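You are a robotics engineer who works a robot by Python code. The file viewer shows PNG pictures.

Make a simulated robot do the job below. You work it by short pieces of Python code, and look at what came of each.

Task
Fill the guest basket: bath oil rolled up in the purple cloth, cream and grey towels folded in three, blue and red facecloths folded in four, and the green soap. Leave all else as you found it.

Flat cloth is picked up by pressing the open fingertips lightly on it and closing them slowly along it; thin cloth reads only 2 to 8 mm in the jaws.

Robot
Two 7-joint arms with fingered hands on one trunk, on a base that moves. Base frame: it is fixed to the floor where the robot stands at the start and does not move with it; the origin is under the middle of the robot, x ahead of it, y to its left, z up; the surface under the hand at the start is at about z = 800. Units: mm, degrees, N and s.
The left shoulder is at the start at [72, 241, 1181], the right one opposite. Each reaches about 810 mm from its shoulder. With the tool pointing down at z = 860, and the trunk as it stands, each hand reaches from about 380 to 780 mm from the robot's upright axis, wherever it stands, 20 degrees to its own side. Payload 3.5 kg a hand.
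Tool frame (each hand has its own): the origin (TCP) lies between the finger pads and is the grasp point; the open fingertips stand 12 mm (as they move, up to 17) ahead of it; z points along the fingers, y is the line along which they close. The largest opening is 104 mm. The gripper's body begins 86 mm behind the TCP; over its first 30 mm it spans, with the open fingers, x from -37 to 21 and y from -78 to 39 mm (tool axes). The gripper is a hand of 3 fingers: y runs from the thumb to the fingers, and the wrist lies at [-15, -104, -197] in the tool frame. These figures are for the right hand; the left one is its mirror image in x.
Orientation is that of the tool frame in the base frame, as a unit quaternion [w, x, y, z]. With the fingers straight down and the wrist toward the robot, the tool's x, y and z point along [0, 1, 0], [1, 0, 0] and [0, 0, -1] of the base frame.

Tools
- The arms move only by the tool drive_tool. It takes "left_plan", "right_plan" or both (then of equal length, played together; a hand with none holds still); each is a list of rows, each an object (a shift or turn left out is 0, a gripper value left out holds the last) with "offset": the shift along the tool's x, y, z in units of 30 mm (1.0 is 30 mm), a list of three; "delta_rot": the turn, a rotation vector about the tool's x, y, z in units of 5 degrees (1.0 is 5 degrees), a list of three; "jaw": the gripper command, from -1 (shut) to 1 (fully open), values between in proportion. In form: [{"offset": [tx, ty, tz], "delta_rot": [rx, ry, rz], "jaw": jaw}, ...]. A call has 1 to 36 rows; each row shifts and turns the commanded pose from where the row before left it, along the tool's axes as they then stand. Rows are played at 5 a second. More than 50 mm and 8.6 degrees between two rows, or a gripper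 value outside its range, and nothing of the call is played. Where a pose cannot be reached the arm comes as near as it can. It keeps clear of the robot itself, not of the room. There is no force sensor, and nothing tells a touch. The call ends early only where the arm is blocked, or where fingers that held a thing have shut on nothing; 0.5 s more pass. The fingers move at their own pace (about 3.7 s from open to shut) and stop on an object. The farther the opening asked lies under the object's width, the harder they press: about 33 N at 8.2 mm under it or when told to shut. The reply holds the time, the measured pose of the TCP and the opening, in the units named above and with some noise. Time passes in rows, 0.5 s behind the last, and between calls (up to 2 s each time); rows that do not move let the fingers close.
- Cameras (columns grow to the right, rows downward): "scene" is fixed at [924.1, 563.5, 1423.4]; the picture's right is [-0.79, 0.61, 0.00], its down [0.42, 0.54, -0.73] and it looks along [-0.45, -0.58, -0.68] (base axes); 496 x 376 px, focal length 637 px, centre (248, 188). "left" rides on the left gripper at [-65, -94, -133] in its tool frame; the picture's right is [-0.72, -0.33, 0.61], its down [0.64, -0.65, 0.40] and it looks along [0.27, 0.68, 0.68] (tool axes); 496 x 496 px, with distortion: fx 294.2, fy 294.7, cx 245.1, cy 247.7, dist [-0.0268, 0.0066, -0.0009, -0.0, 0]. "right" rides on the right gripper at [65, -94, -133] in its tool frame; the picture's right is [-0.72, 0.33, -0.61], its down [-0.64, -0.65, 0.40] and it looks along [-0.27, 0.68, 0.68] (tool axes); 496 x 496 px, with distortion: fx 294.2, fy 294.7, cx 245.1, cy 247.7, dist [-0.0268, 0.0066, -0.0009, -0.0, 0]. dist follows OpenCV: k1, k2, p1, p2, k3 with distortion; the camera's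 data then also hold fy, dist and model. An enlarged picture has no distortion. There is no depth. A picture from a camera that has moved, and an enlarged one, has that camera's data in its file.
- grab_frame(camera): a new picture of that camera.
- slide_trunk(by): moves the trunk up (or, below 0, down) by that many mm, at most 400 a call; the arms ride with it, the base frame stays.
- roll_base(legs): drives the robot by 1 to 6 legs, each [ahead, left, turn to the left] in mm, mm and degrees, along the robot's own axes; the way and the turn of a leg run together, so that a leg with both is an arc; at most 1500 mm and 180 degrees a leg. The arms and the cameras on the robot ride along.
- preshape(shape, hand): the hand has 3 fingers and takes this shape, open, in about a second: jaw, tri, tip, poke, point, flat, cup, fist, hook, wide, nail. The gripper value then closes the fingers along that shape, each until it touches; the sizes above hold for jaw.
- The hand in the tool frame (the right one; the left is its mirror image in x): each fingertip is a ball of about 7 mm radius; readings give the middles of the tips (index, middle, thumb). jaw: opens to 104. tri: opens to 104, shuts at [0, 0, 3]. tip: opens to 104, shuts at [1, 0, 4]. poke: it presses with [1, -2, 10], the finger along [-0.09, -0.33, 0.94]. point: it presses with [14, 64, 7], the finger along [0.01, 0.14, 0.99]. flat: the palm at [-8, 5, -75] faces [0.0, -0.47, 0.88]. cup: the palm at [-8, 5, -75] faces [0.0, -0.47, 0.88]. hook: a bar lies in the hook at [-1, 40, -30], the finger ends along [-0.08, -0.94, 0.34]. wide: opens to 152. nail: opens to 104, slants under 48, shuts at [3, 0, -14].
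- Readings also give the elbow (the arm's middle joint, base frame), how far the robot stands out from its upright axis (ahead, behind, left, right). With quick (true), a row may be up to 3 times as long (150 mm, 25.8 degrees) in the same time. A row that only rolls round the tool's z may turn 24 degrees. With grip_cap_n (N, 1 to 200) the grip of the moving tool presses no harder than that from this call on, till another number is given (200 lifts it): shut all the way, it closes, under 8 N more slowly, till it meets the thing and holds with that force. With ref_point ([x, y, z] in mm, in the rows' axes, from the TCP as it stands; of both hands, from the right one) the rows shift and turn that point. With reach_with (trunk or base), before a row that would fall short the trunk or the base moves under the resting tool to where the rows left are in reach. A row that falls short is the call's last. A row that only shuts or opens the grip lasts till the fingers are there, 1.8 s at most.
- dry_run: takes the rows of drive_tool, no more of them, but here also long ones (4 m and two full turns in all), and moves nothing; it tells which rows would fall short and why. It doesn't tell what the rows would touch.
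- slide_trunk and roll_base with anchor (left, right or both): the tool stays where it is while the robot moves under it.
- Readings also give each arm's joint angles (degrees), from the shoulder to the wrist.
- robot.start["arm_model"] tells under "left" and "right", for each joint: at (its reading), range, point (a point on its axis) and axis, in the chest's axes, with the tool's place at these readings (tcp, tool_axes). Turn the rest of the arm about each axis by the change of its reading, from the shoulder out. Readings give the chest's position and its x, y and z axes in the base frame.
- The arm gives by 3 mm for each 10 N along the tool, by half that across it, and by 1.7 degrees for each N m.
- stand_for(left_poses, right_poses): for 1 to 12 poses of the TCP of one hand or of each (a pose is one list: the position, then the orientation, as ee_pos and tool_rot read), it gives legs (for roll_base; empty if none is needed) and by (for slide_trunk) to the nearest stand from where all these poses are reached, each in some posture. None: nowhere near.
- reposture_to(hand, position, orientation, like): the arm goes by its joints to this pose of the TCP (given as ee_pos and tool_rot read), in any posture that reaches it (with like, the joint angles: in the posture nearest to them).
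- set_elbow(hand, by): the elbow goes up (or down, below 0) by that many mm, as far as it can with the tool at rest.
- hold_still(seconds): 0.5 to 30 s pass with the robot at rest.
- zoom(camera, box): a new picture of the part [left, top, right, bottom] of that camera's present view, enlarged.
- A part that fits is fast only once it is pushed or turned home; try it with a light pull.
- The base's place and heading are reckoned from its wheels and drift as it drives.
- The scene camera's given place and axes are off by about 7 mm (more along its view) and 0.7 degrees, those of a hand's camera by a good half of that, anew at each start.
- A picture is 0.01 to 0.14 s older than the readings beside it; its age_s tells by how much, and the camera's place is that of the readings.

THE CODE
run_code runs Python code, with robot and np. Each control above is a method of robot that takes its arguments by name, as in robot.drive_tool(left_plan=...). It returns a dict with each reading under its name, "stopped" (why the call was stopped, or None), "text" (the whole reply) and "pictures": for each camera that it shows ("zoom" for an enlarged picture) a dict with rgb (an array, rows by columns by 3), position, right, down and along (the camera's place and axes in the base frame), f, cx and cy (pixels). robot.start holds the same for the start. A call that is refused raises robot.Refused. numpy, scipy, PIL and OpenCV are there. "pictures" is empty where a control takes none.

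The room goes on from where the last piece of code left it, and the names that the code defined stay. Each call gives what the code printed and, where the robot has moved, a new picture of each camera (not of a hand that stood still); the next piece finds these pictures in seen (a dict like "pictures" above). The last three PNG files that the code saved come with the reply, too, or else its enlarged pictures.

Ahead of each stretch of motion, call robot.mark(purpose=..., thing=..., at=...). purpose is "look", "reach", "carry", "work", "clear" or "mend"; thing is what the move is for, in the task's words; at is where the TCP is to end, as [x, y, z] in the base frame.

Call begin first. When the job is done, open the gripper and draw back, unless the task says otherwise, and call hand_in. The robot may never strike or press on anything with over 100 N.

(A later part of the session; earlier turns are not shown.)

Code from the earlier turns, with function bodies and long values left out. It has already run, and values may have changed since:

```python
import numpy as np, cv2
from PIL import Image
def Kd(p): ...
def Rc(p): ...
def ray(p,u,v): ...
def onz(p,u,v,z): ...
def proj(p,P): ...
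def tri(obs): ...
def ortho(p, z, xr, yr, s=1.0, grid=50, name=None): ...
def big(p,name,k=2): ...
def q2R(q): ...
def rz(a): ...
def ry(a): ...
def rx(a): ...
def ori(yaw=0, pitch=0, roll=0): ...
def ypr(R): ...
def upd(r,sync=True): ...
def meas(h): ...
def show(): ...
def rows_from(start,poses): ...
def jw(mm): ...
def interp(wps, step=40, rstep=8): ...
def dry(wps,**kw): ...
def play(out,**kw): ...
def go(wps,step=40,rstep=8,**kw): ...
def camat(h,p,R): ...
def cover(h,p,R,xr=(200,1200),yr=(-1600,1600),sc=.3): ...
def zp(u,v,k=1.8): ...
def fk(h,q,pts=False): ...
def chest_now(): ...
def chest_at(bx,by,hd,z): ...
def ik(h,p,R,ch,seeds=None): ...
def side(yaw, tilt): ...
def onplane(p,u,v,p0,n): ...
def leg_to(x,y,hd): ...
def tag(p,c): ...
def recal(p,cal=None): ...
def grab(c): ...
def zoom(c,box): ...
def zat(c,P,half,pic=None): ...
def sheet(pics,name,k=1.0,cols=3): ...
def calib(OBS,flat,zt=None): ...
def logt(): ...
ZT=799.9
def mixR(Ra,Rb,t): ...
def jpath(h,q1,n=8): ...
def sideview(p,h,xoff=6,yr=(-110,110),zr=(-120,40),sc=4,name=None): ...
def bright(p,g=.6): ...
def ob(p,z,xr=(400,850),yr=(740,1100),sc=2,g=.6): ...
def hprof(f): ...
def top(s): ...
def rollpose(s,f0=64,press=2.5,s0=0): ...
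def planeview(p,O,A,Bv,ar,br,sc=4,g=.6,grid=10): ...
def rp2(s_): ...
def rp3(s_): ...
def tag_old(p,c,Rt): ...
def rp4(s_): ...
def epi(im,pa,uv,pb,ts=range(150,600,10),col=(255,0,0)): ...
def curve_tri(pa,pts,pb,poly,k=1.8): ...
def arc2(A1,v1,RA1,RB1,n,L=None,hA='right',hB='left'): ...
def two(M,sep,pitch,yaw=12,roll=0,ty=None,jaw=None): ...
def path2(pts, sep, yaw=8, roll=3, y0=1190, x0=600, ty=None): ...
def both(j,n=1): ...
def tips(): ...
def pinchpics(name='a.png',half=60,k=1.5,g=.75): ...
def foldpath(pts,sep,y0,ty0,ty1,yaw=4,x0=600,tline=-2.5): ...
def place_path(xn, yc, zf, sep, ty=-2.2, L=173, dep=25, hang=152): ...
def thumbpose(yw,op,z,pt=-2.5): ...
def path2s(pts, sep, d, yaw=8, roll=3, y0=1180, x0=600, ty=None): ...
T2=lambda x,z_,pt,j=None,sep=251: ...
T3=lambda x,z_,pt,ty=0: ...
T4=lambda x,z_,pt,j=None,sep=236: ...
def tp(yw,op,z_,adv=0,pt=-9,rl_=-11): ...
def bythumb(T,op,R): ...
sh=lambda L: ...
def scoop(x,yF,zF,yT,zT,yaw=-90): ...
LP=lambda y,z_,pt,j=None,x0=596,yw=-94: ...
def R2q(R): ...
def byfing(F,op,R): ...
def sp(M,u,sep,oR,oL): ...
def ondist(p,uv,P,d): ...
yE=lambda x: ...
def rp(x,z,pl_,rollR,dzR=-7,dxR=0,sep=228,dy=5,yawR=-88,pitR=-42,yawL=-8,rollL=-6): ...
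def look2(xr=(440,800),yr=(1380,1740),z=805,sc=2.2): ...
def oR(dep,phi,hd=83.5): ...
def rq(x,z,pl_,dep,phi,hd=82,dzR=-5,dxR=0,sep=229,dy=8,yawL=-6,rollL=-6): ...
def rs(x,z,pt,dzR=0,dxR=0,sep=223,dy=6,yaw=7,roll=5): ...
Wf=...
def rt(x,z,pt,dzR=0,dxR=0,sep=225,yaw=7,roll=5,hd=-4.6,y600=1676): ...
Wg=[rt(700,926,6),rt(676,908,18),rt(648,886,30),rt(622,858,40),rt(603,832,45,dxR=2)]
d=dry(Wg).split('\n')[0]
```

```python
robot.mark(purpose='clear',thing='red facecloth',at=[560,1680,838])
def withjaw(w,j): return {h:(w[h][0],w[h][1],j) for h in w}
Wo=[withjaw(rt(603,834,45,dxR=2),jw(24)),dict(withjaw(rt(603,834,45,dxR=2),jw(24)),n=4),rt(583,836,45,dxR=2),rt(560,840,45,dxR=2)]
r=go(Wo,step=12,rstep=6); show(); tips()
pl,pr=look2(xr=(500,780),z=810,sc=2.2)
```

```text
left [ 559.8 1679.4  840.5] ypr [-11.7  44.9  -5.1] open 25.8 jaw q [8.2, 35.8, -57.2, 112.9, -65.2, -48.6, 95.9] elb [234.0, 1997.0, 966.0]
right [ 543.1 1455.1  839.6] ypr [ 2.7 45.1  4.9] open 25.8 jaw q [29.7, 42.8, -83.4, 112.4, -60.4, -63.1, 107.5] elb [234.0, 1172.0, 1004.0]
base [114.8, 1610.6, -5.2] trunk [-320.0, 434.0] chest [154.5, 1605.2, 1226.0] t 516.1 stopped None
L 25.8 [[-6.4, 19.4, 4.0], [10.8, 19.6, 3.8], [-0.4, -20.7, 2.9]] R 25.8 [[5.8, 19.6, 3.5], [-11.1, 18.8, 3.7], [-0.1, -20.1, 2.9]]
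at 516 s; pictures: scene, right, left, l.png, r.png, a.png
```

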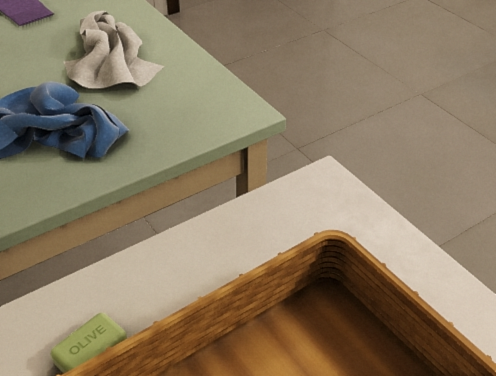

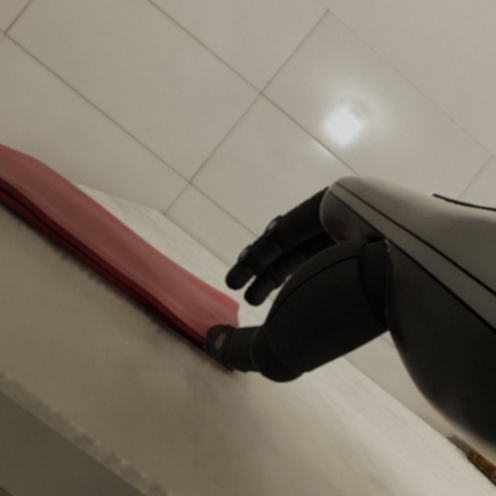

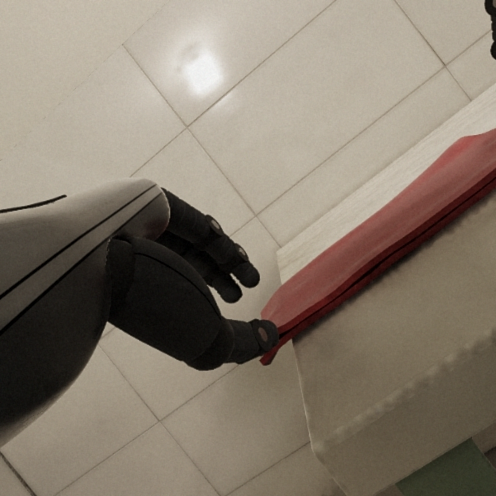

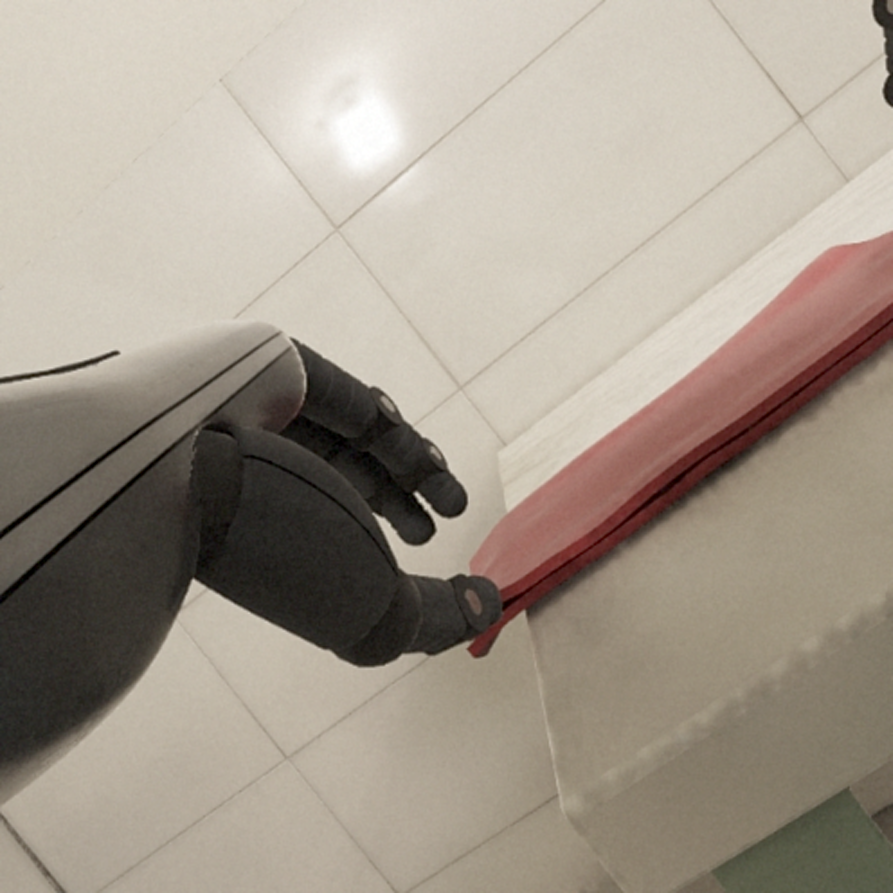

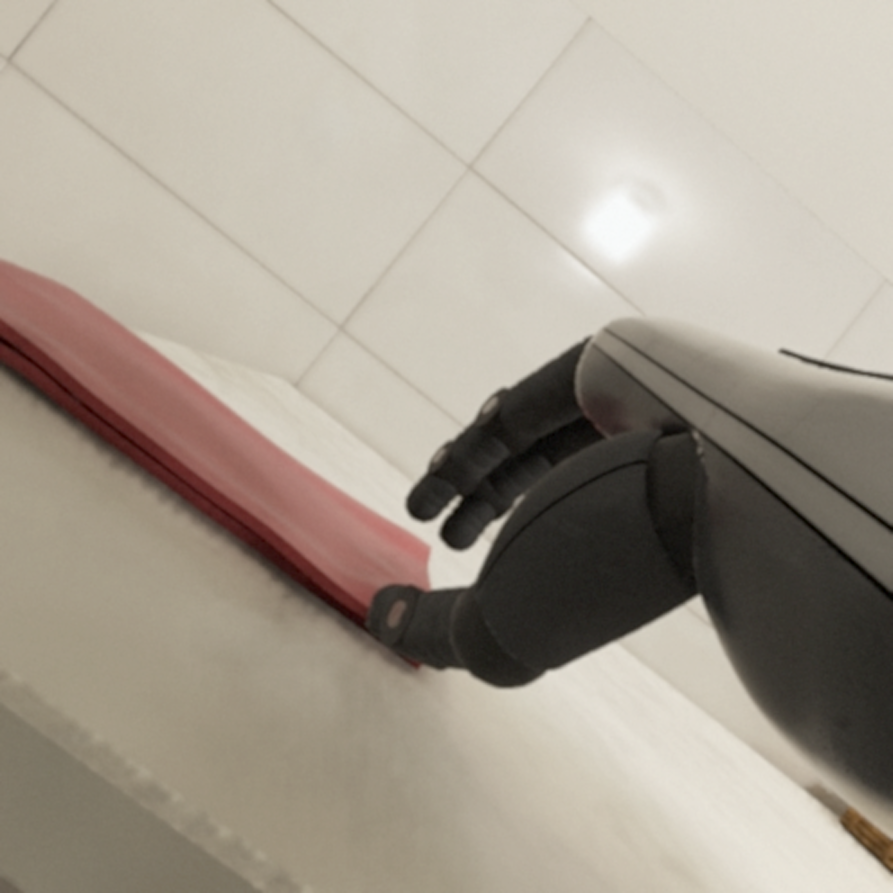

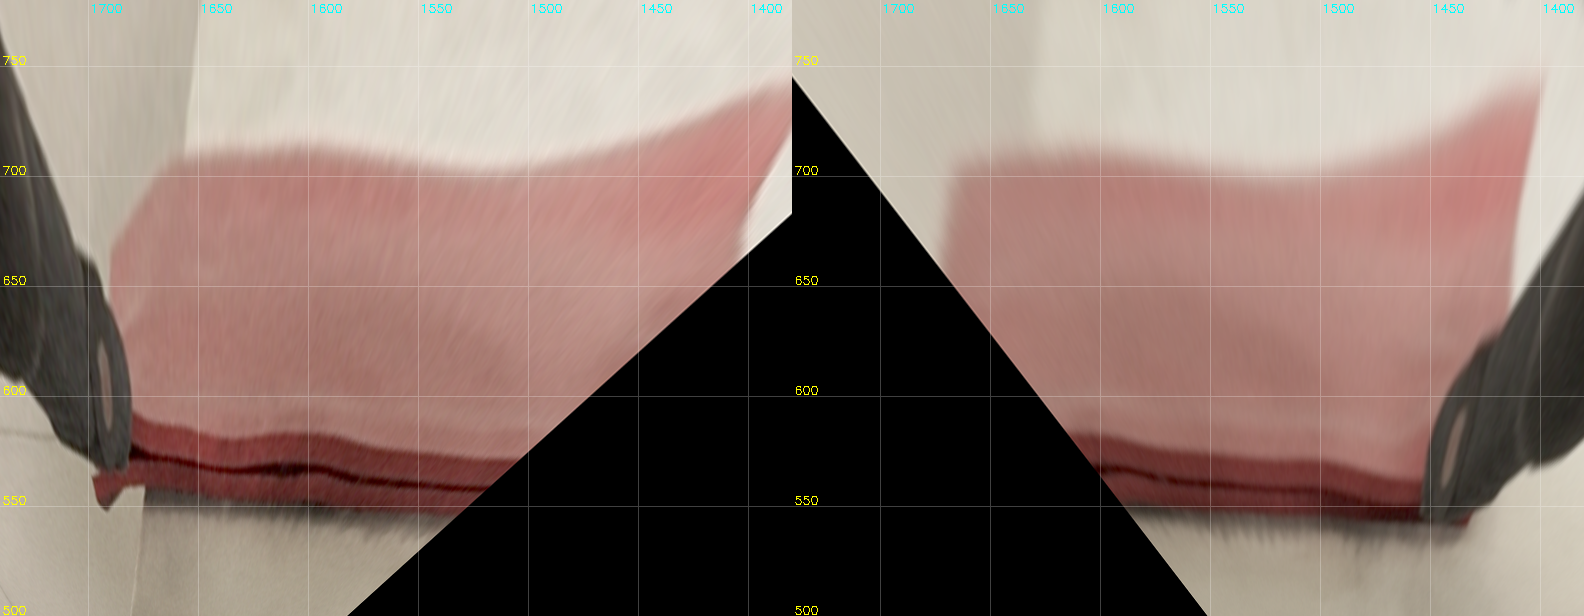

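```python
Ws=[{'left':([572,1722,868],ori(-42,42),jw(40)),'right':([548,1385,885],ori(22,22),jw(34))},
    {'left':([645,1750,872],ori(-91,42),jw(55)),'right':([570,1300,960],ori(42,0),jw(40))}]
d=dry(Ws).split('\n')[0]; print(d)
ch=chest_at(114.8,1610.6,-5.2,1158); ch[0][:]=chest_now()[0]+[20,-2,-68]
q=None
for p,o in [((645,1662,795),(-91,56)),((643,1667,836),(-92,50)),((636,1588,912),(-93,23)),((630,1503,898),(-94,-10)),((626,1441,838),(-95,-31))]:
    print(p,ik('left',np.array(p,float),ori(*o),ch))
```

```text
every row is in reach
(645, 1662, 795) (0.0, array([ 58.,  28., -78.,  42.,  -6.,  75.,  55.]), array([ 439., 1940.,  975.]))
(643, 1667, 836) (0.0, array([ 43.,  26., -30.,  62., 125., -76., -96.]), array([ 397., 1945.,  935.]))
(636, 1588, 912) (0.0, array([ 61.,  27., -48.,  86.,  98., -64., -52.]), array([ 453., 1940.,  994.]))
(630, 1503, 898) (0.0, array([ 84.,   4., -73.,  68.,  83., -74., -30.]), array([ 508., 1810., 1082.]))
(626, 1441, 838) (19.9, array([ 88., -21., -90.,  35.,  83., -74., -34.]), array([ 468., 1682., 1100.]))
at 516 s; pictures: scene
```

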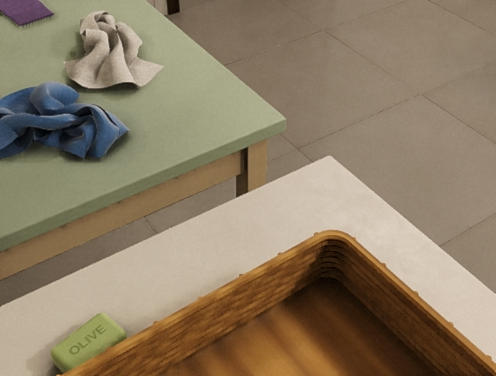

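```python
for bx,by in [(150,1610),(150,1590),(170,1580),(150,1570),(180,1560)]:
    ch=chest_at(bx,by,-5.2,1158); s=''
    for p,o in [((645,1750,800),(-91,50)),((645,1662,795),(-91,56)),((636,1588,912),(-93,23)),((626,1441,838),(-95,-31)),((624,1405,850),(-95,-35))]:
        e,q,el=ik('left',np.array(p,float),ori(*o),ch); s+=f' | {e} q2 {q[1]:.0f} q4 {q[3]:.0f}'
    print((bx,by),s)
```

```text
(150, 1610)  | 0.0 q2 35 q4 61 | 0.0 q2 36 q4 59 | 0.0 q2 31 q4 97 | 8.3 q2 -21 q4 41 | 37.4 q2 -21 q4 46
(150, 1590)  | 0.0 q2 40 q4 58 | 0.0 q2 38 q4 58 | 0.0 q2 36 q4 98 | 0.0 q2 -19 q4 43 | 25.2 q2 -21 q4 45
(170, 1580)  | 0.0 q2 37 q4 64 | 0.0 q2 42 q4 65 | 0.0 q2 38 q4 103 | 0.0 q2 -14 q4 55 | 13.9 q2 -21 q4 47
(150, 1570)  | 0.0 q2 39 q4 55 | 0.0 q2 34 q4 57 | 0.0 q2 38 q4 98 | 0.0 q2 -13 q4 52 | 13.2 q2 -21 q4 43
(180, 1560)  | 0.0 q2 37 q4 65 | 0.0 q2 46 q4 66 | 0.0 q2 42 q4 107 | 0.0 q2 -8 q4 65 | 0.0 q2 -21 q4 48
at 516 s; pictures: none, as the robot has not moved
```

```python
Ws=[{'left':([548,1745,865],ori(-42,42),jw(40)),'right':([535,1395,890],ori(22,18),jw(34))},
    {'left':([575,1805,885],ori(-91,44),jw(55)),'right':([520,1340,975],ori(42,-4),jw(40))}]
d=dry(Ws).split('\n')[0]; print(d)
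if d.startswith('every'):
    robot.mark(purpose='reach',thing='red facecloth',at=[645,1750,815])
    r=go(Ws,step=32,rstep=8); show()
    leg=leg_to(185,1555,-5.2); print(leg)
    r=robot.roll_base(legs=[leg]); upd(r); show()
    pl,pr=look2(xr=(500,780),z=810,sc=2.2)
```

```text
every row is in reach
left [ 574.8 1805.3  885.5] ypr [-91.2  43.9   0.1] open 53.2 jaw q [27.5, 42.0, -21.9, 69.0, -52.0, 83.4, 82.0] elb [321.0, 2026.0, 1018.0]
right [ 519.5 1340.6  975.3] ypr [42.3 -3.8 -0.3] open 39.5 jaw q [94.0, 69.8, -96.6, 123.3, 79.5, -50.0, 8.3] elb [258.1, 1080.0, 1215.0]
base [114.7, 1610.6, -5.2] trunk [-320.0, 434.0] chest [154.2, 1605.2, 1226.4] t 519.8 stopped None
[75.0498446816993, -48.99970217514392, 0.0]
left [ 645.9 1749.5  885.3] ypr [-91.   43.9   0. ] open 53.2 jaw q [27.4, 42.0, -21.9, 69.1, -52.0, 83.3, 82.1] elb [392.0, 1971.0, 1018.0]
right [ 590.6 1284.7  975.2] ypr [42.3 -4.2 -0.1] open 39.5 jaw q [94.0, 69.5, -96.5, 122.9, 80.1, -50.6, 8.1] elb [330.0, 1025.0, 1215.0]
base [186.3, 1553.7, -5.4] trunk [-320.0, 434.0] chest [225.3, 1549.9, 1226.4] t 521.3 stopped None
at 521 s; pictures: scene, right, left, l.png, r.png, a.png
```

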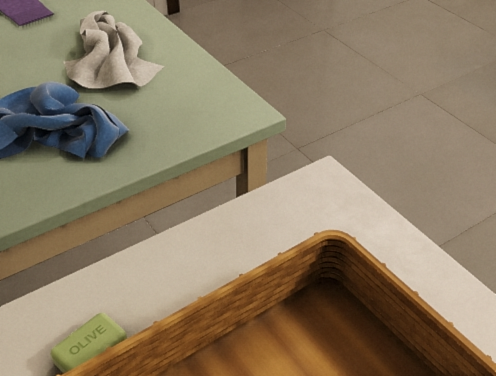

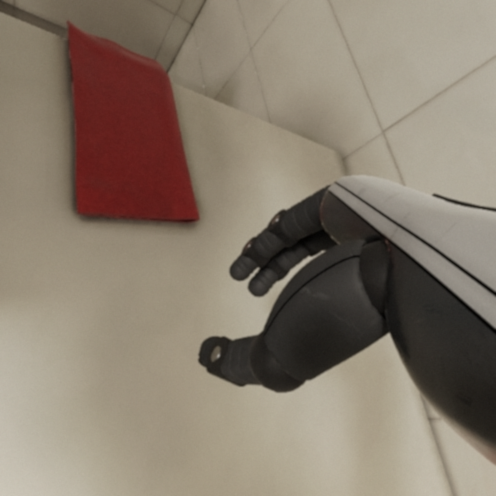

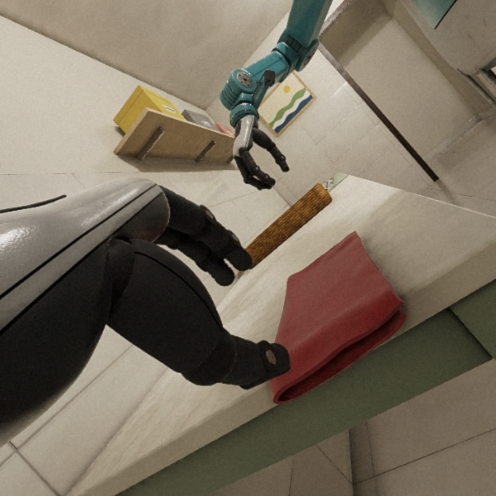

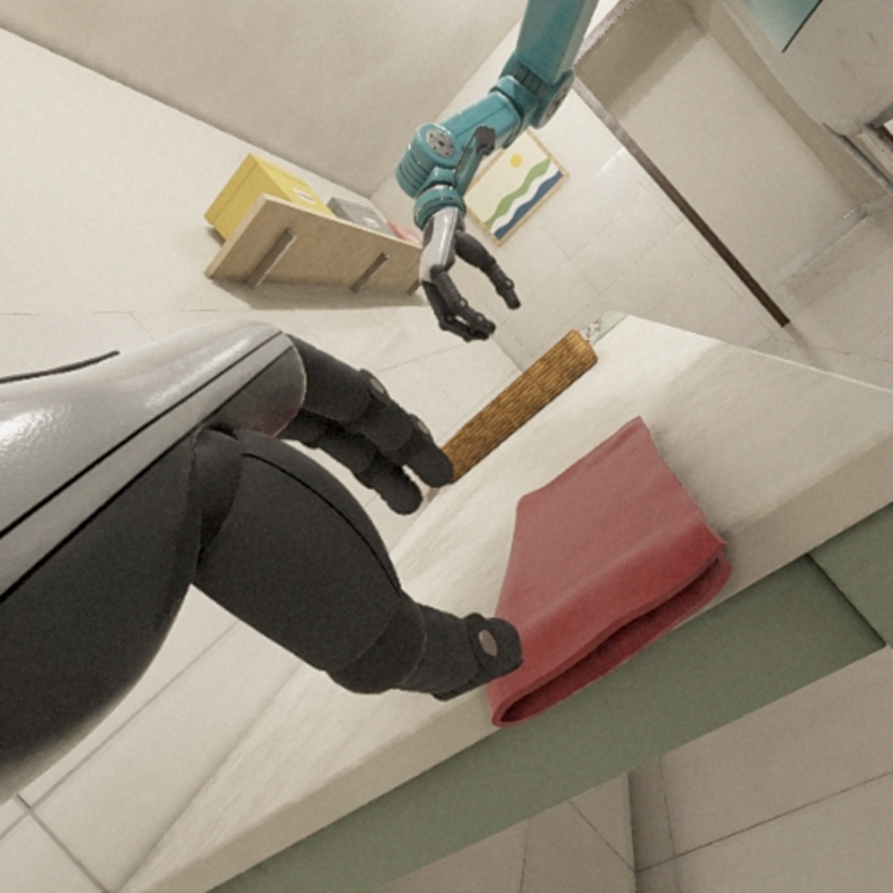

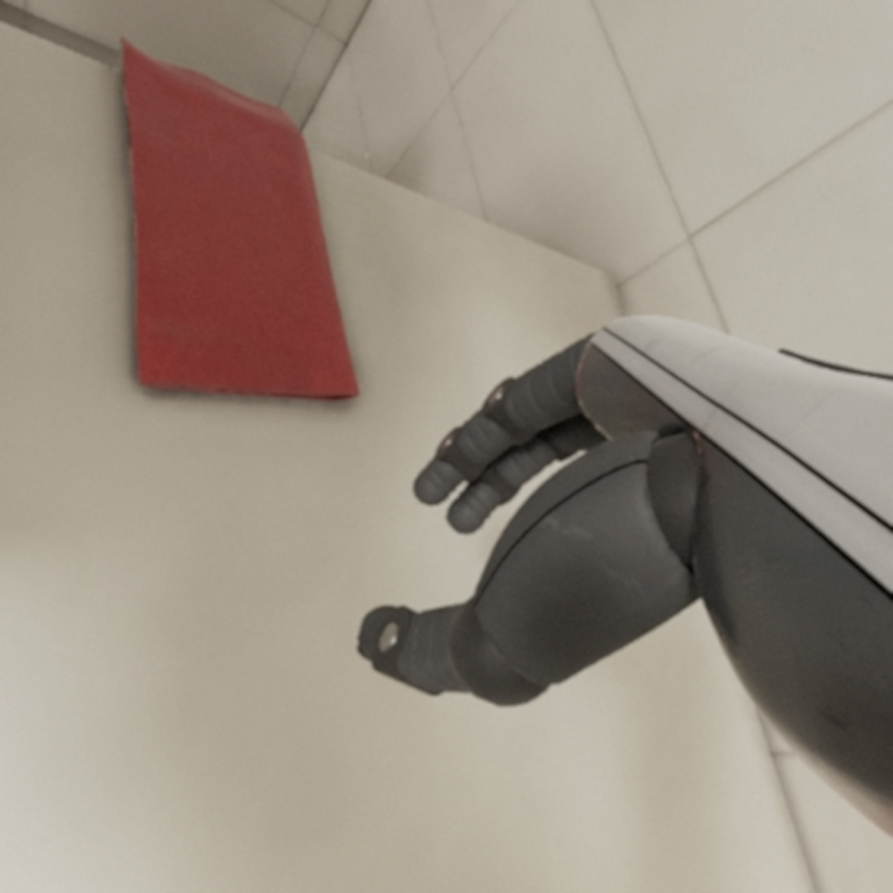

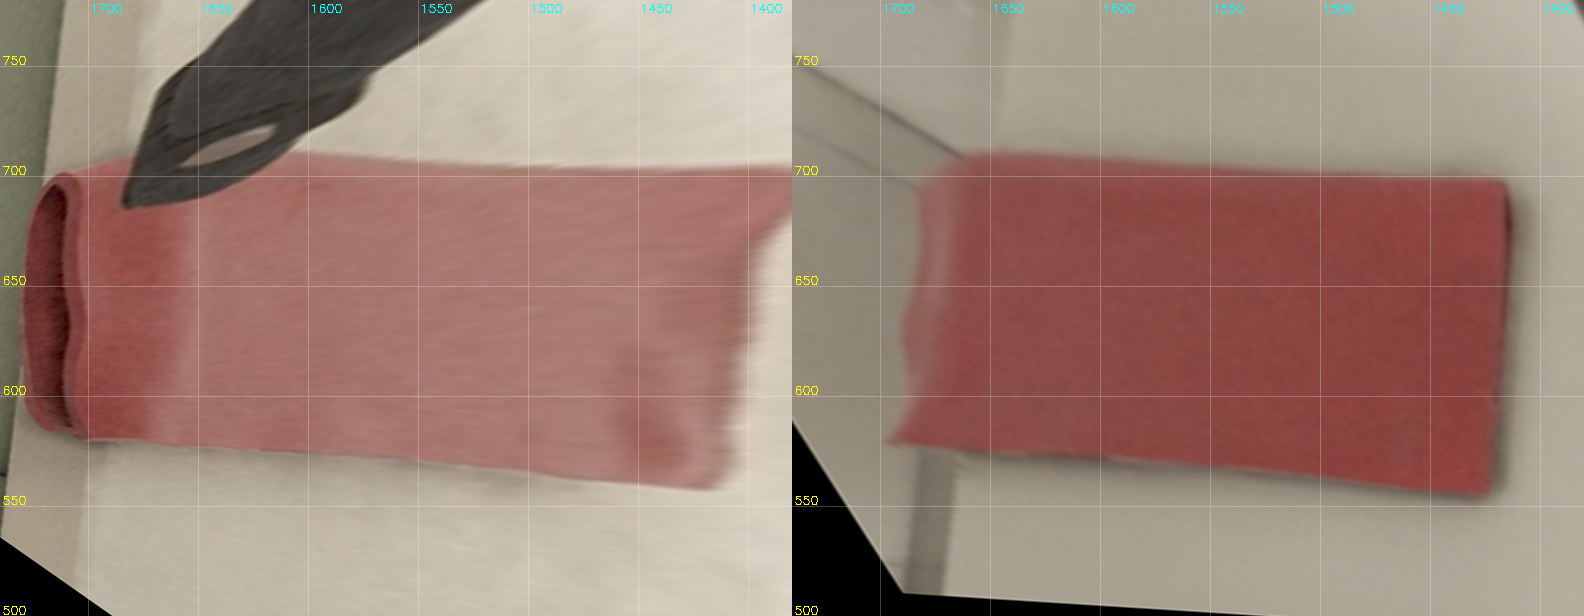

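```python
robot.mark(purpose='reach',thing='red facecloth',at=[646,1750,815])
pl0=pl
r=robot.slide_trunk(by=-70); upd(r); show()
pl=grab('left')
Image.fromarray(cv2.resize(bright(pl,.7),None,fx=1.8,fy=1.8,interpolation=cv2.INTER_CUBIC)).save('l.png')
print(np.round(pl['position']),np.round(pl0['position']))
```

```text
left [ 646.  1749.5  816.8] ypr [-91.1  43.8   0.2] open 53.2 jaw q [31.4, 52.1, -35.9, 75.6, -38.2, 74.7, 76.0] elb [403.0, 2003.0, 977.0]
right [ 590.6 1284.3  906. ] ypr [42.2 -4.3 -0. ] open 39.5 jaw q [62.9, 69.6, -57.2, 127.7, 75.1, -63.0, 7.3] elb [331.0, 1023.0, 1089.0]
base [186.5, 1553.4, -5.4] trunk [-250.0, 504.0] chest [246.4, 1547.4, 1156.6] t 522.7 stopped None
[ 584. 1913.  847.] [ 584. 1914.  916.]
at 523 s; pictures: scene, right, left, l.png
```

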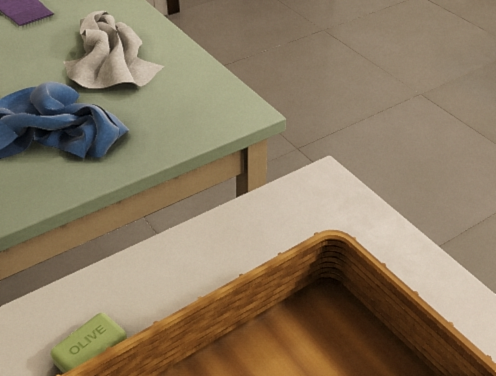

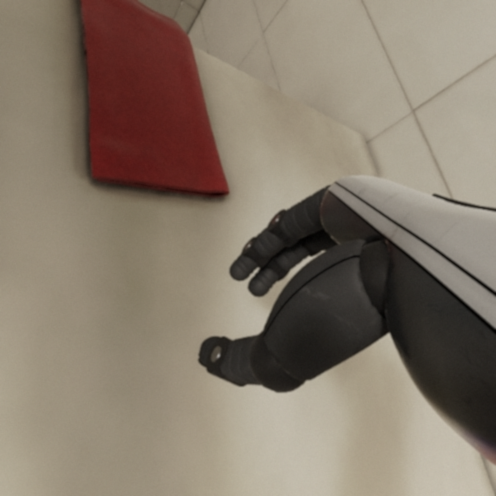

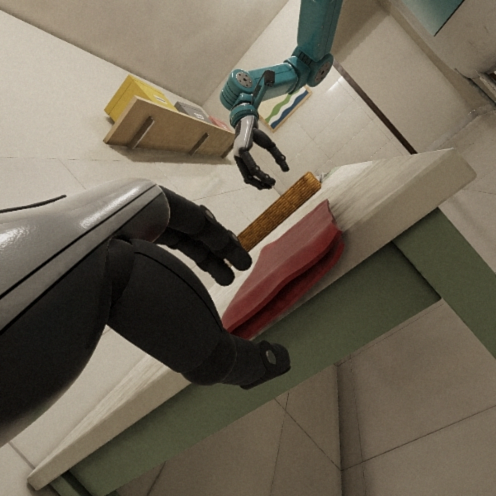

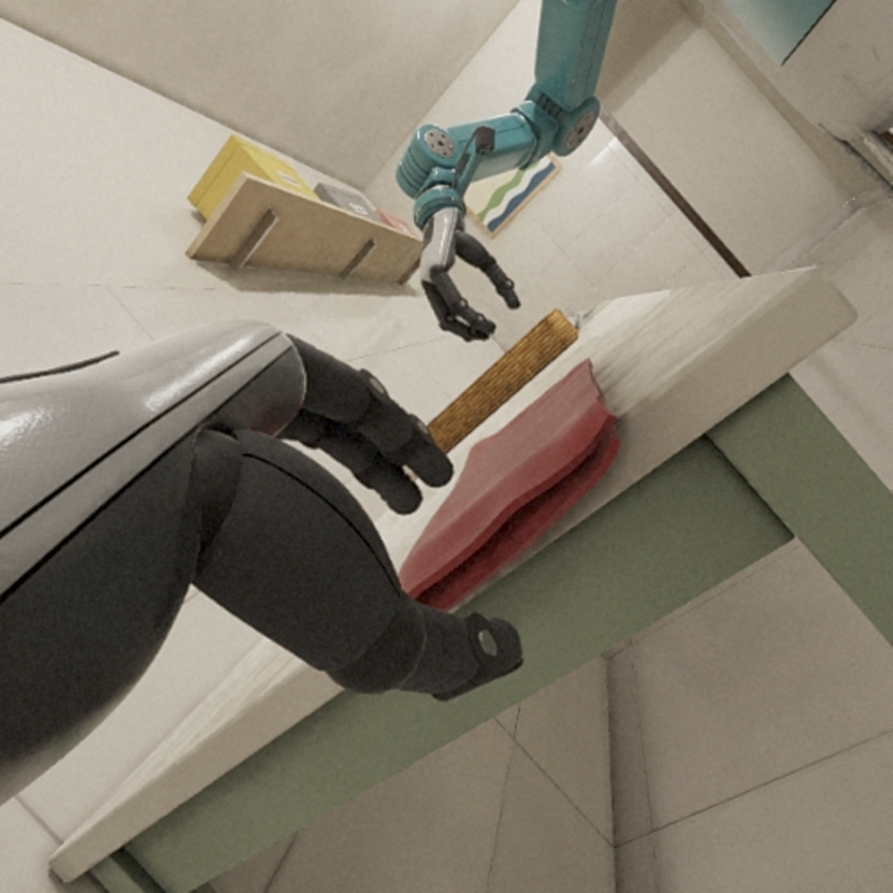

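```python
print('lower layer bottom edge')
E=curve_tri(pl,[(612,462),(580,497),(545,530),(510,560),(470,595)],pl0,[(731,566),(722,588),(690,612),(650,642),(610,672),(560,700),(520,722),(500,726)])
print('top layer edge')
E=curve_tri(pl,[(590,445),(560,475),(520,503),(480,540),(440,573)],pl0,[(725,543),(700,572),(660,598),(620,622),(580,655),(540,680),(505,703),(494,715)])
print('table edge',[onz(pl0,*zp(*uv),ZT).round(0) for uv in [(890,425),(740,530),(450,705),(200,855)]])
print('table lower edge',curve_tri(pl,[(700,437),(560,535),(300,722)],pl0,[(890,503),(810,553),(735,592),(480,738),(220,887)]).round(0))
```

```text
lower layer bottom edge
(612, 462) [ 592.3 1697.1  793.3] 0.2
(580, 497) [ 612.1 1690.1  788.4] 0.2
(545, 530) [ 633.5 1687.6  785.8] 0.1
(510, 560) [ 654.5 1688.1  785. ] 0.1
(470, 595) [ 684.9 1676.8  780.5] 0.1
top layer edge
(590, 445) [ 594.4 1697.3  804.2] 0.1
(560, 475) [ 612.2 1690.3  801. ] 0.2
(520, 503) [ 633.2 1690.4  802.6] 0.2
(480, 540) [ 657.7 1691.1  801.2] 0.1
(440, 573) [ 683.9 1687.8  800.3] 0.2
table edge [array([ 502., 1681.,  800.]), array([ 571., 1679.,  800.]), array([ 748., 1653.,  800.]), array([1020., 1617.,  800.])]
(700, 437) [ 558.8 1676.5  772.9] 0.3
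(560, 535) [ 634.8 1664.   773. ] 0.5
(300, 722) [ 845.5 1638.6  771.9] 0.5
table lower edge [[ 559. 1677.  773.]
 [ 635. 1664.  773.]
 [ 846. 1639.  772.]]
at 523 s; pictures: none, as the robot has not moved
```

```python
Rl=ori(-93,56)
Wa=[{'left':bythumb((647,1735,772),55,ori(-92,51))},{'left':bythumb((646,1702,765),55,Rl)},{'left':bythumb((645,1679,766),55,Rl)}]
Wc=[{'left':bythumb((645,1679,781),40,Rl),'n':3},{'left':bythumb((645,1681,796),22,Rl),'n':4},{'left':(np.array([645,1678,813.]),ori(-93,55),-1),'n':4},{'left':(None,None,-1),'n':1}]
FP=lambda y,z_,pt,j=None: {'left':([645+0.072*(y-1680),y,z_],ori(-94,pt),j)}
Wf=[FP(*a) for a in [(1674,823,54),(1664,838,50),(1642,864,42),(1614,891,33),(1583,913,23),(1553,925,13),(1521,919,2),(1492,899,-10),(1468,872,-21),(1452,846,-31)]]
for w in Wa+Wc[:3]: p_,R_,j=w['left']; print(p_.round(1), (p_+R_@np.array([0,(j+1)*26+8.3,4])).round(1))
d=dry(Wa+Wc+Wf+[FP(1443,840,-31),FP(1410,848,-33)]).split('\n')[0]; print(d)
if d.startswith('every'):
    robot.mark(purpose='reach',thing='red facecloth',at=[float(v) for v in Wa[-1]['left'][0]])
    r=go(Wa,step=20,rstep=6); show()
    zl=zat('left',[645,1685,790],80)
    Image.fromarray(cv2.resize(bright(zl,.55),None,fx=1.8,fy=1.8,interpolation=cv2.INTER_CUBIC)).save('b.png')
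```

```text
[ 646.3 1714.7  801.9] [ 645.4 1689.1  827.2]
[ 645.1 1684.4  796.5] [ 643.9 1661.1  824. ]
[ 644.1 1661.4  797.5] [ 642.9 1638.1  825. ]
[ 644.3 1665.6  806.3] [ 643.3 1646.5  827.5]
[ 644.6 1672.6  813.8] [ 643.8 1658.5  827.6]
[ 645. 1678.  813.] [ 644.6 1670.   817.5]
every row is in reach
left [ 644.2 1660.7  796.1] ypr [-92.7  56.1  -0.2] open 53.2 jaw q [32.5, 37.2, -38.1, 66.5, -36.1, 76.8, 69.5] elb [421.0, 1942.0, 930.0]
right [ 591.2 1284.3  905. ] ypr [42.2 -4.3  0.1] open 39.5 jaw q [63.0, 69.6, -57.4, 127.6, 75.0, -62.9, 7.3] elb [331.0, 1023.0, 1089.0]
base [186.6, 1553.5, -5.4] trunk [-250.0, 504.0] chest [247.0, 1547.4, 1156.5] t 524.5 stopped None
at 525 s; pictures: scene, left, b.png
```

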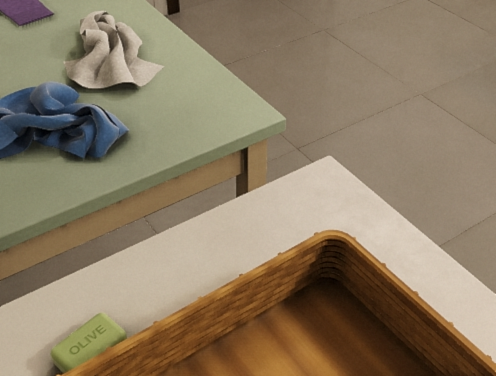

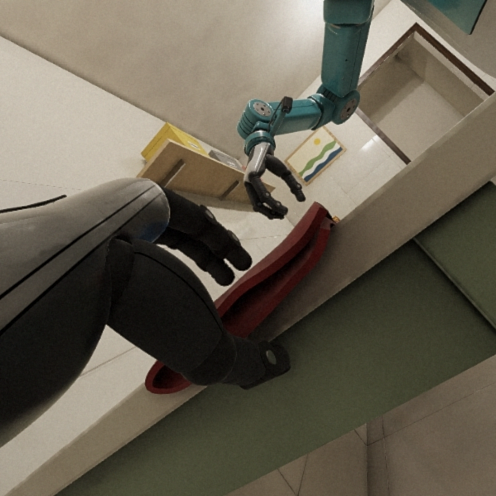

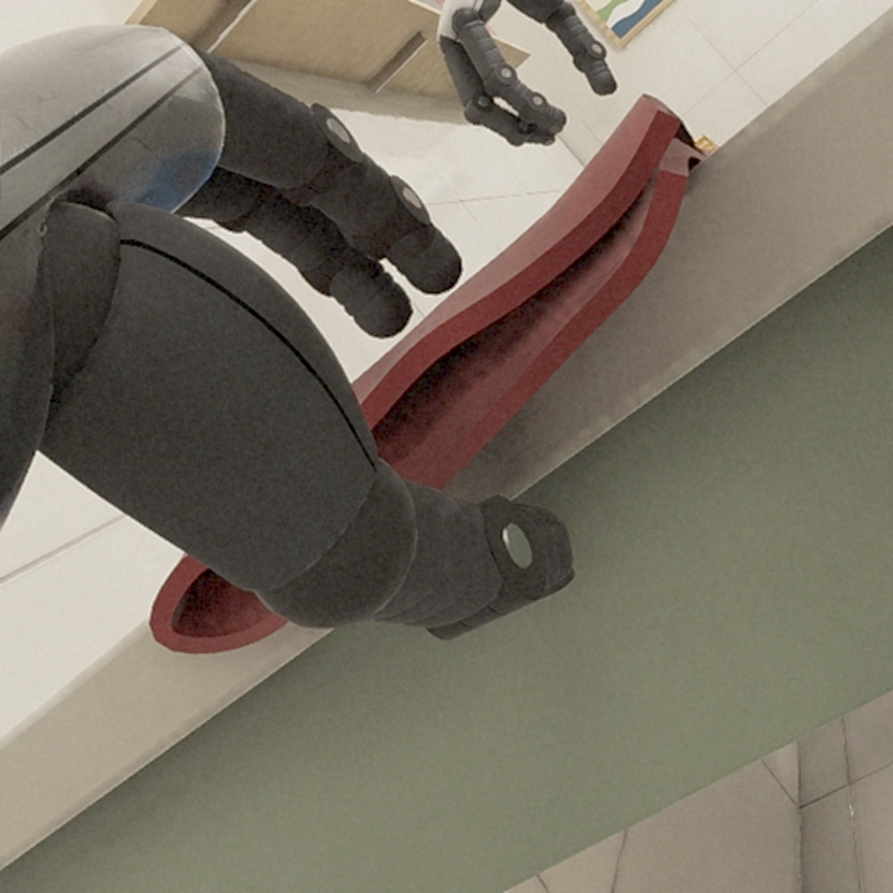

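```python
Wc=[{'left':bythumb((645,1678,782),40,Rl),'n':3},{'left':bythumb((645,1679,797),24,Rl),'n':4},{'left':(np.array([645,1673,815.]),ori(-93,55),-1),'n':4},{'left':(None,None,-1),'n':1}]
robot.mark(purpose='reach',thing='red facecloth',at=[645,1673,815])
r=go(Wc,step=20,rstep=6,grip_cap_n=18); show(); tips()
zl=zat('left',[645,1680,810],80)
Image.fromarray(cv2.resize(bright(zl,.55),None,fx=1.8,fy=1.8,interpolation=cv2.INTER_CUBIC)).save('b.png')
```

```text
left [ 644.9 1672.2  814.2] ypr [-93.1  55.1   0.2] open 0.0 jaw q [32.1, 40.6, -37.4, 71.2, -35.5, 75.3, 72.1] elb [417.0, 1957.0, 940.0]
right [ 591.  1284.2  904.9] ypr [42.2 -4.3  0.1] open 39.5 jaw q [63.0, 69.6, -57.4, 127.6, 75.0, -62.9, 7.3] elb [331.0, 1023.0, 1089.0]
base [186.6, 1553.4, -5.4] trunk [-250.0, 504.0] chest [246.8, 1547.3, 1156.6] t 527.9 stopped None
L 0.0 [[-6.6, 3.2, 4.1], [14.7, 2.4, 5.1], [1.1, -10.5, 4.0]] R 39.5 [[5.5, 27.4, 3.5], [-11.3, 26.5, 4.1], [-0.4, -27.3, 3.1]]
at 528 s; pictures: scene, left, b.png
```

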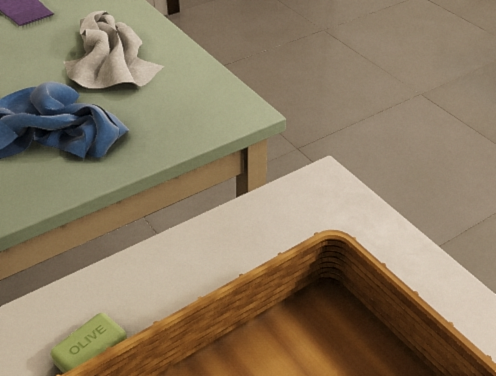

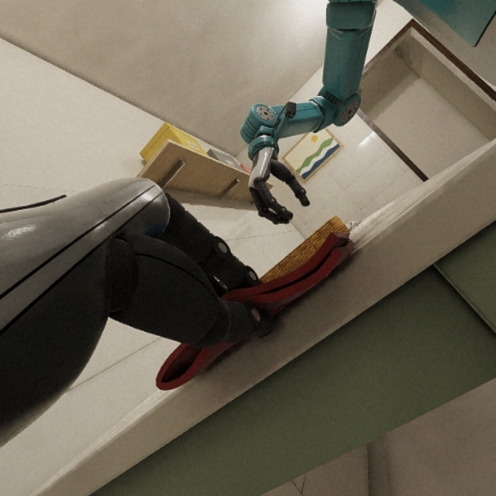

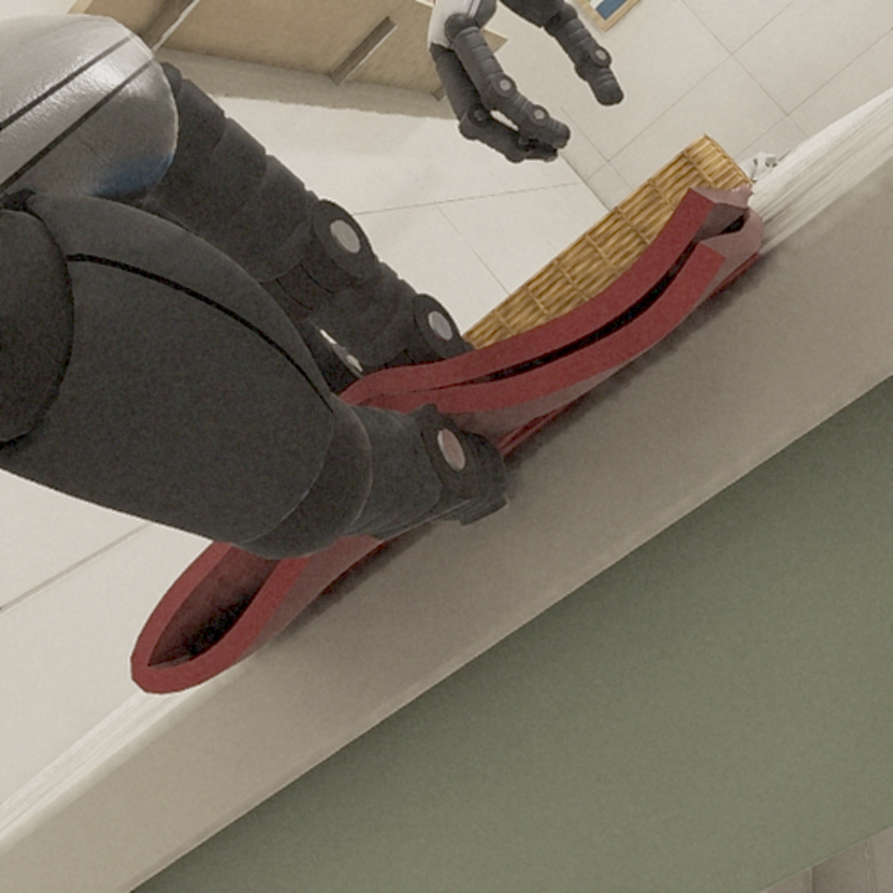

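```python
Wf=[FP(*a) for a in [(1669,825,54),(1660,840,50),(1640,864,42),(1614,891,33),(1583,913,23),(1553,924,13),(1521,917,2),(1492,897,-10),(1468,870,-21),(1454,846,-31)]]
robot.mark(purpose='work',thing='red facecloth',at=[629,1454,846])
r=go(Wf,step=20,rstep=6); show(); tips()
pl,pr=look2(xr=(500,780),yr=(1340,1700),z=810,sc=2.2)
```

```text
left [ 630.  1454.1  844. ] ypr [-94.3 -31.   -0.3] open 0.0 jaw q [86.5, -3.6, -89.0, 72.0, -101.6, 81.8, 166.7] elb [574.0, 1711.0, 1085.0]
right [ 591.2 1284.5  905. ] ypr [42.2 -4.3  0.1] open 39.5 jaw q [63.0, 69.5, -57.4, 127.6, 75.0, -62.9, 7.3] elb [331.0, 1023.0, 1089.0]
base [186.6, 1553.4, -5.4] trunk [-250.0, 504.0] chest [247.0, 1547.6, 1156.6] t 532.0 stopped None
L 0.0 [[-7.3, 2.3, 4.2], [10.1, 1.1, 5.0], [0.4, -12.1, 4.9]] R 39.5 [[5.5, 27.4, 3.5], [-11.3, 26.5, 4.1], [-0.4, -27.3, 3.1]]
at 532 s; pictures: scene, left, l.png, r.png, a.png
```

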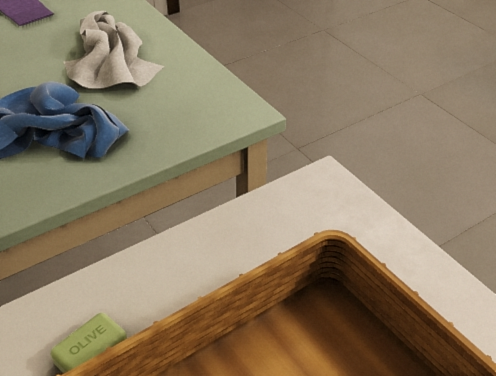

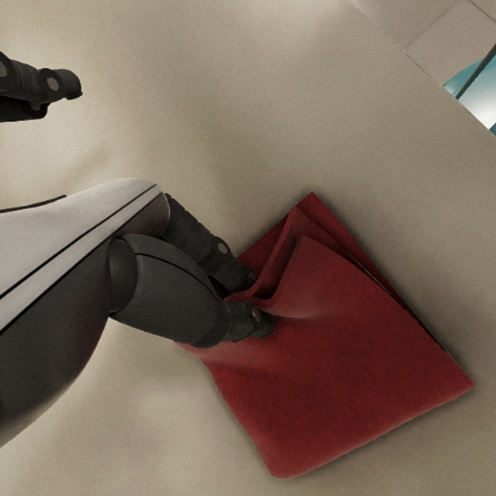

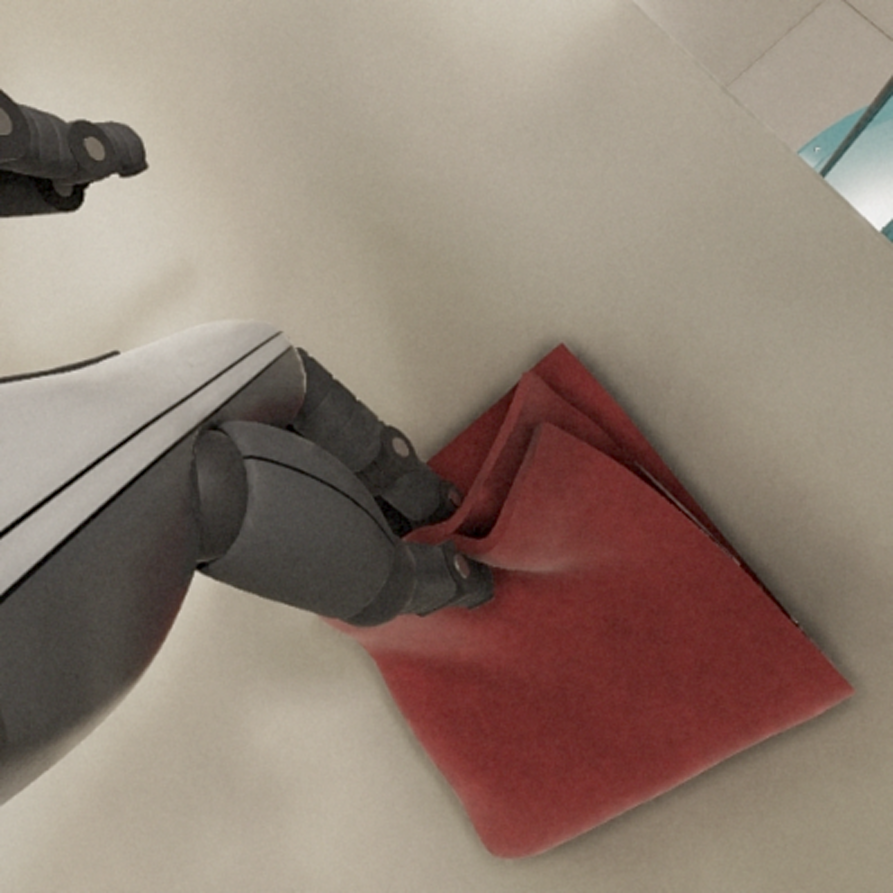

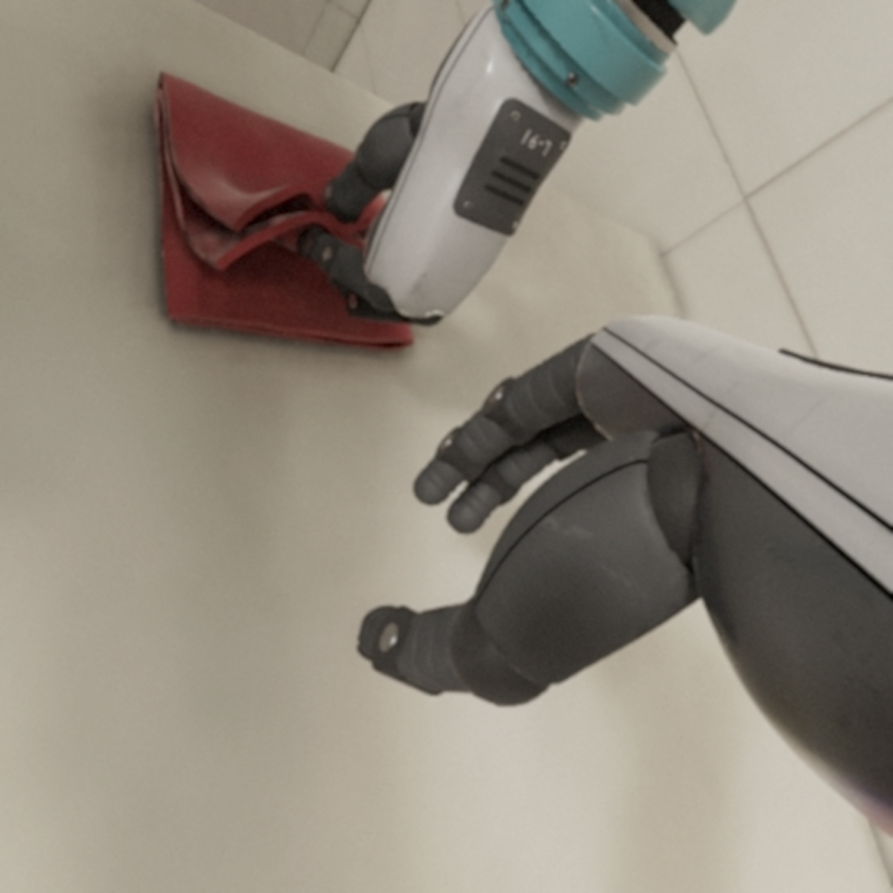

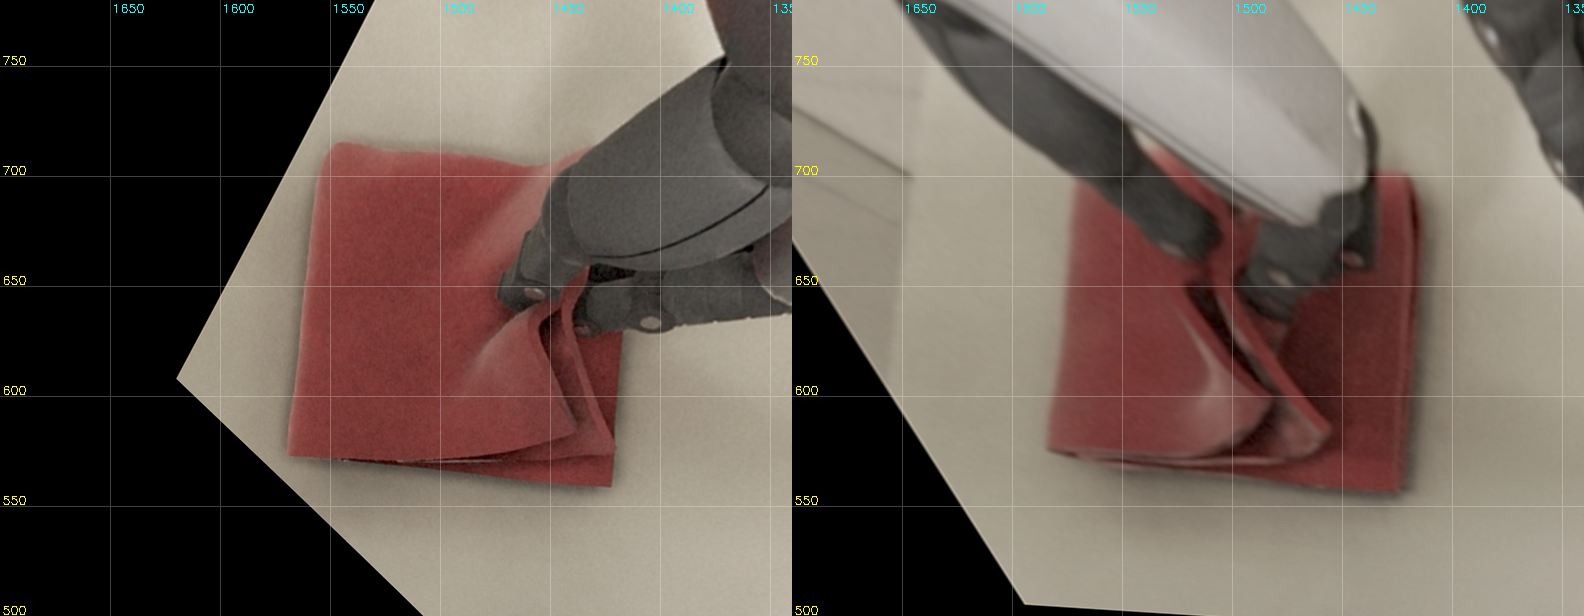

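```python
A=tri([(pl,*zp(543,423)),(pr,*zp(236,229))]);B=tri([(pl,*zp(529,372)),(pr,*zp(218,269))]);C=tri([(pl,*zp(563,344)),(pr,*zp(170,319))]);D=tri([(pl,*zp(853,689)),(pr,*zp(162,73))])
print(A,B,C,D,sep='\n')
print(np.linalg.norm(A[0]-D[0]),np.linalg.norm(B[0]-D[0]),np.linalg.norm(C[0]-D[0]))
print(tri([(pl,*zp(492,540)),(pr,*zp(300,197))]))
```

```text
(array([ 580.10728781, 1446.30790039,  851.75310967]), [0.9, 0.9])
(array([ 572.37515452, 1430.14706022,  842.684122  ]), [1.3, 1.3])
(array([ 557.96137887, 1423.44320454,  809.4890237 ]), [0.9, 0.9])
(array([ 571.32545327, 1561.82777362,  825.5815861 ]), [1.5, 1.5])
118.77251523080389 132.7908463987845 139.95662902904763
(array([ 611.19420615, 1462.37036575,  863.53294264]), [2.1, 2.1])
at 532 s; pictures: none, as the robot has not moved
```

```python
G=lambda x,y,z_,pt,j=None:{'left':([x,y,z_],ori(-94,pt),j)}
Wg=[G(623,1439,840,-31)]
Wo=[G(623,1439,841,-31,jw(26)),dict(G(623,1439,841,-31,jw(26)),n=4),G(621,1420,845,-33),G(619,1398,856,-33),G(619,1392,885,-25)]
d=dry(Wg+Wo).split('\n')[0]; print(d)
print('right cam',pr['position'],'right tcp',meas('right')[0])
```

```text
every row is in reach
right cam [ 487.69666788 1277.85599588 1043.54824422] right tcp [ 591.2 1284.5  905. ]
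at 532 s; pictures: scene
```

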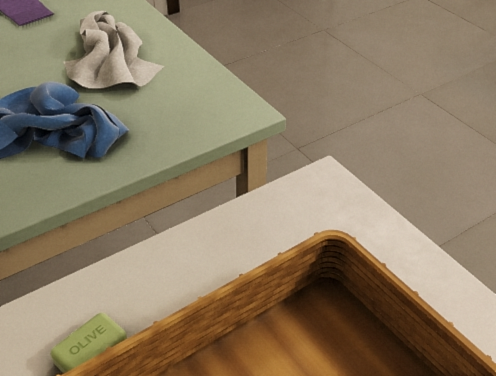

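```python
Wg=[dict(G(623,1439,840,-31),right=([570,1225,905],ori(44,-2),None))]
robot.mark(purpose='work',thing='red facecloth',at=[623,1439,840])
r=go(Wg,step=16,rstep=6)
robot.mark(purpose='clear',thing='red facecloth',at=[619,1392,885])
r=go(Wo,step=12,rstep=6); show(); tips()
pl,pr=look2(xr=(500,780),yr=(1340,1700),z=820,sc=2.2)
```

```text
left [ 619.5 1391.3  882.9] ypr [-94.2 -24.8   0. ] open 28.1 jaw q [88.9, -11.1, -84.6, 65.6, -100.1, 80.4, 166.8] elb [565.0, 1673.0, 1101.0]
right [ 570.1 1225.3  903.9] ypr [43.7 -1.9  0.2] open 39.5 jaw q [57.6, 83.7, -55.8, 126.3, 87.6, -51.6, -9.5] elb [270.0, 1005.0, 1127.0]
base [186.6, 1553.4, -5.4] trunk [-250.0, 504.0] chest [246.9, 1547.2, 1156.5] t 537.4 stopped None
L 28.1 [[-5.5, 19.7, 3.4], [11.0, 19.7, 4.2], [-0.2, -21.2, 2.8]] R 39.5 [[5.5, 27.4, 3.5], [-11.3, 26.5, 4.1], [-0.4, -27.3, 3.1]]
at 537 s; pictures: scene, right, left, l.png, r.png, a.png
```

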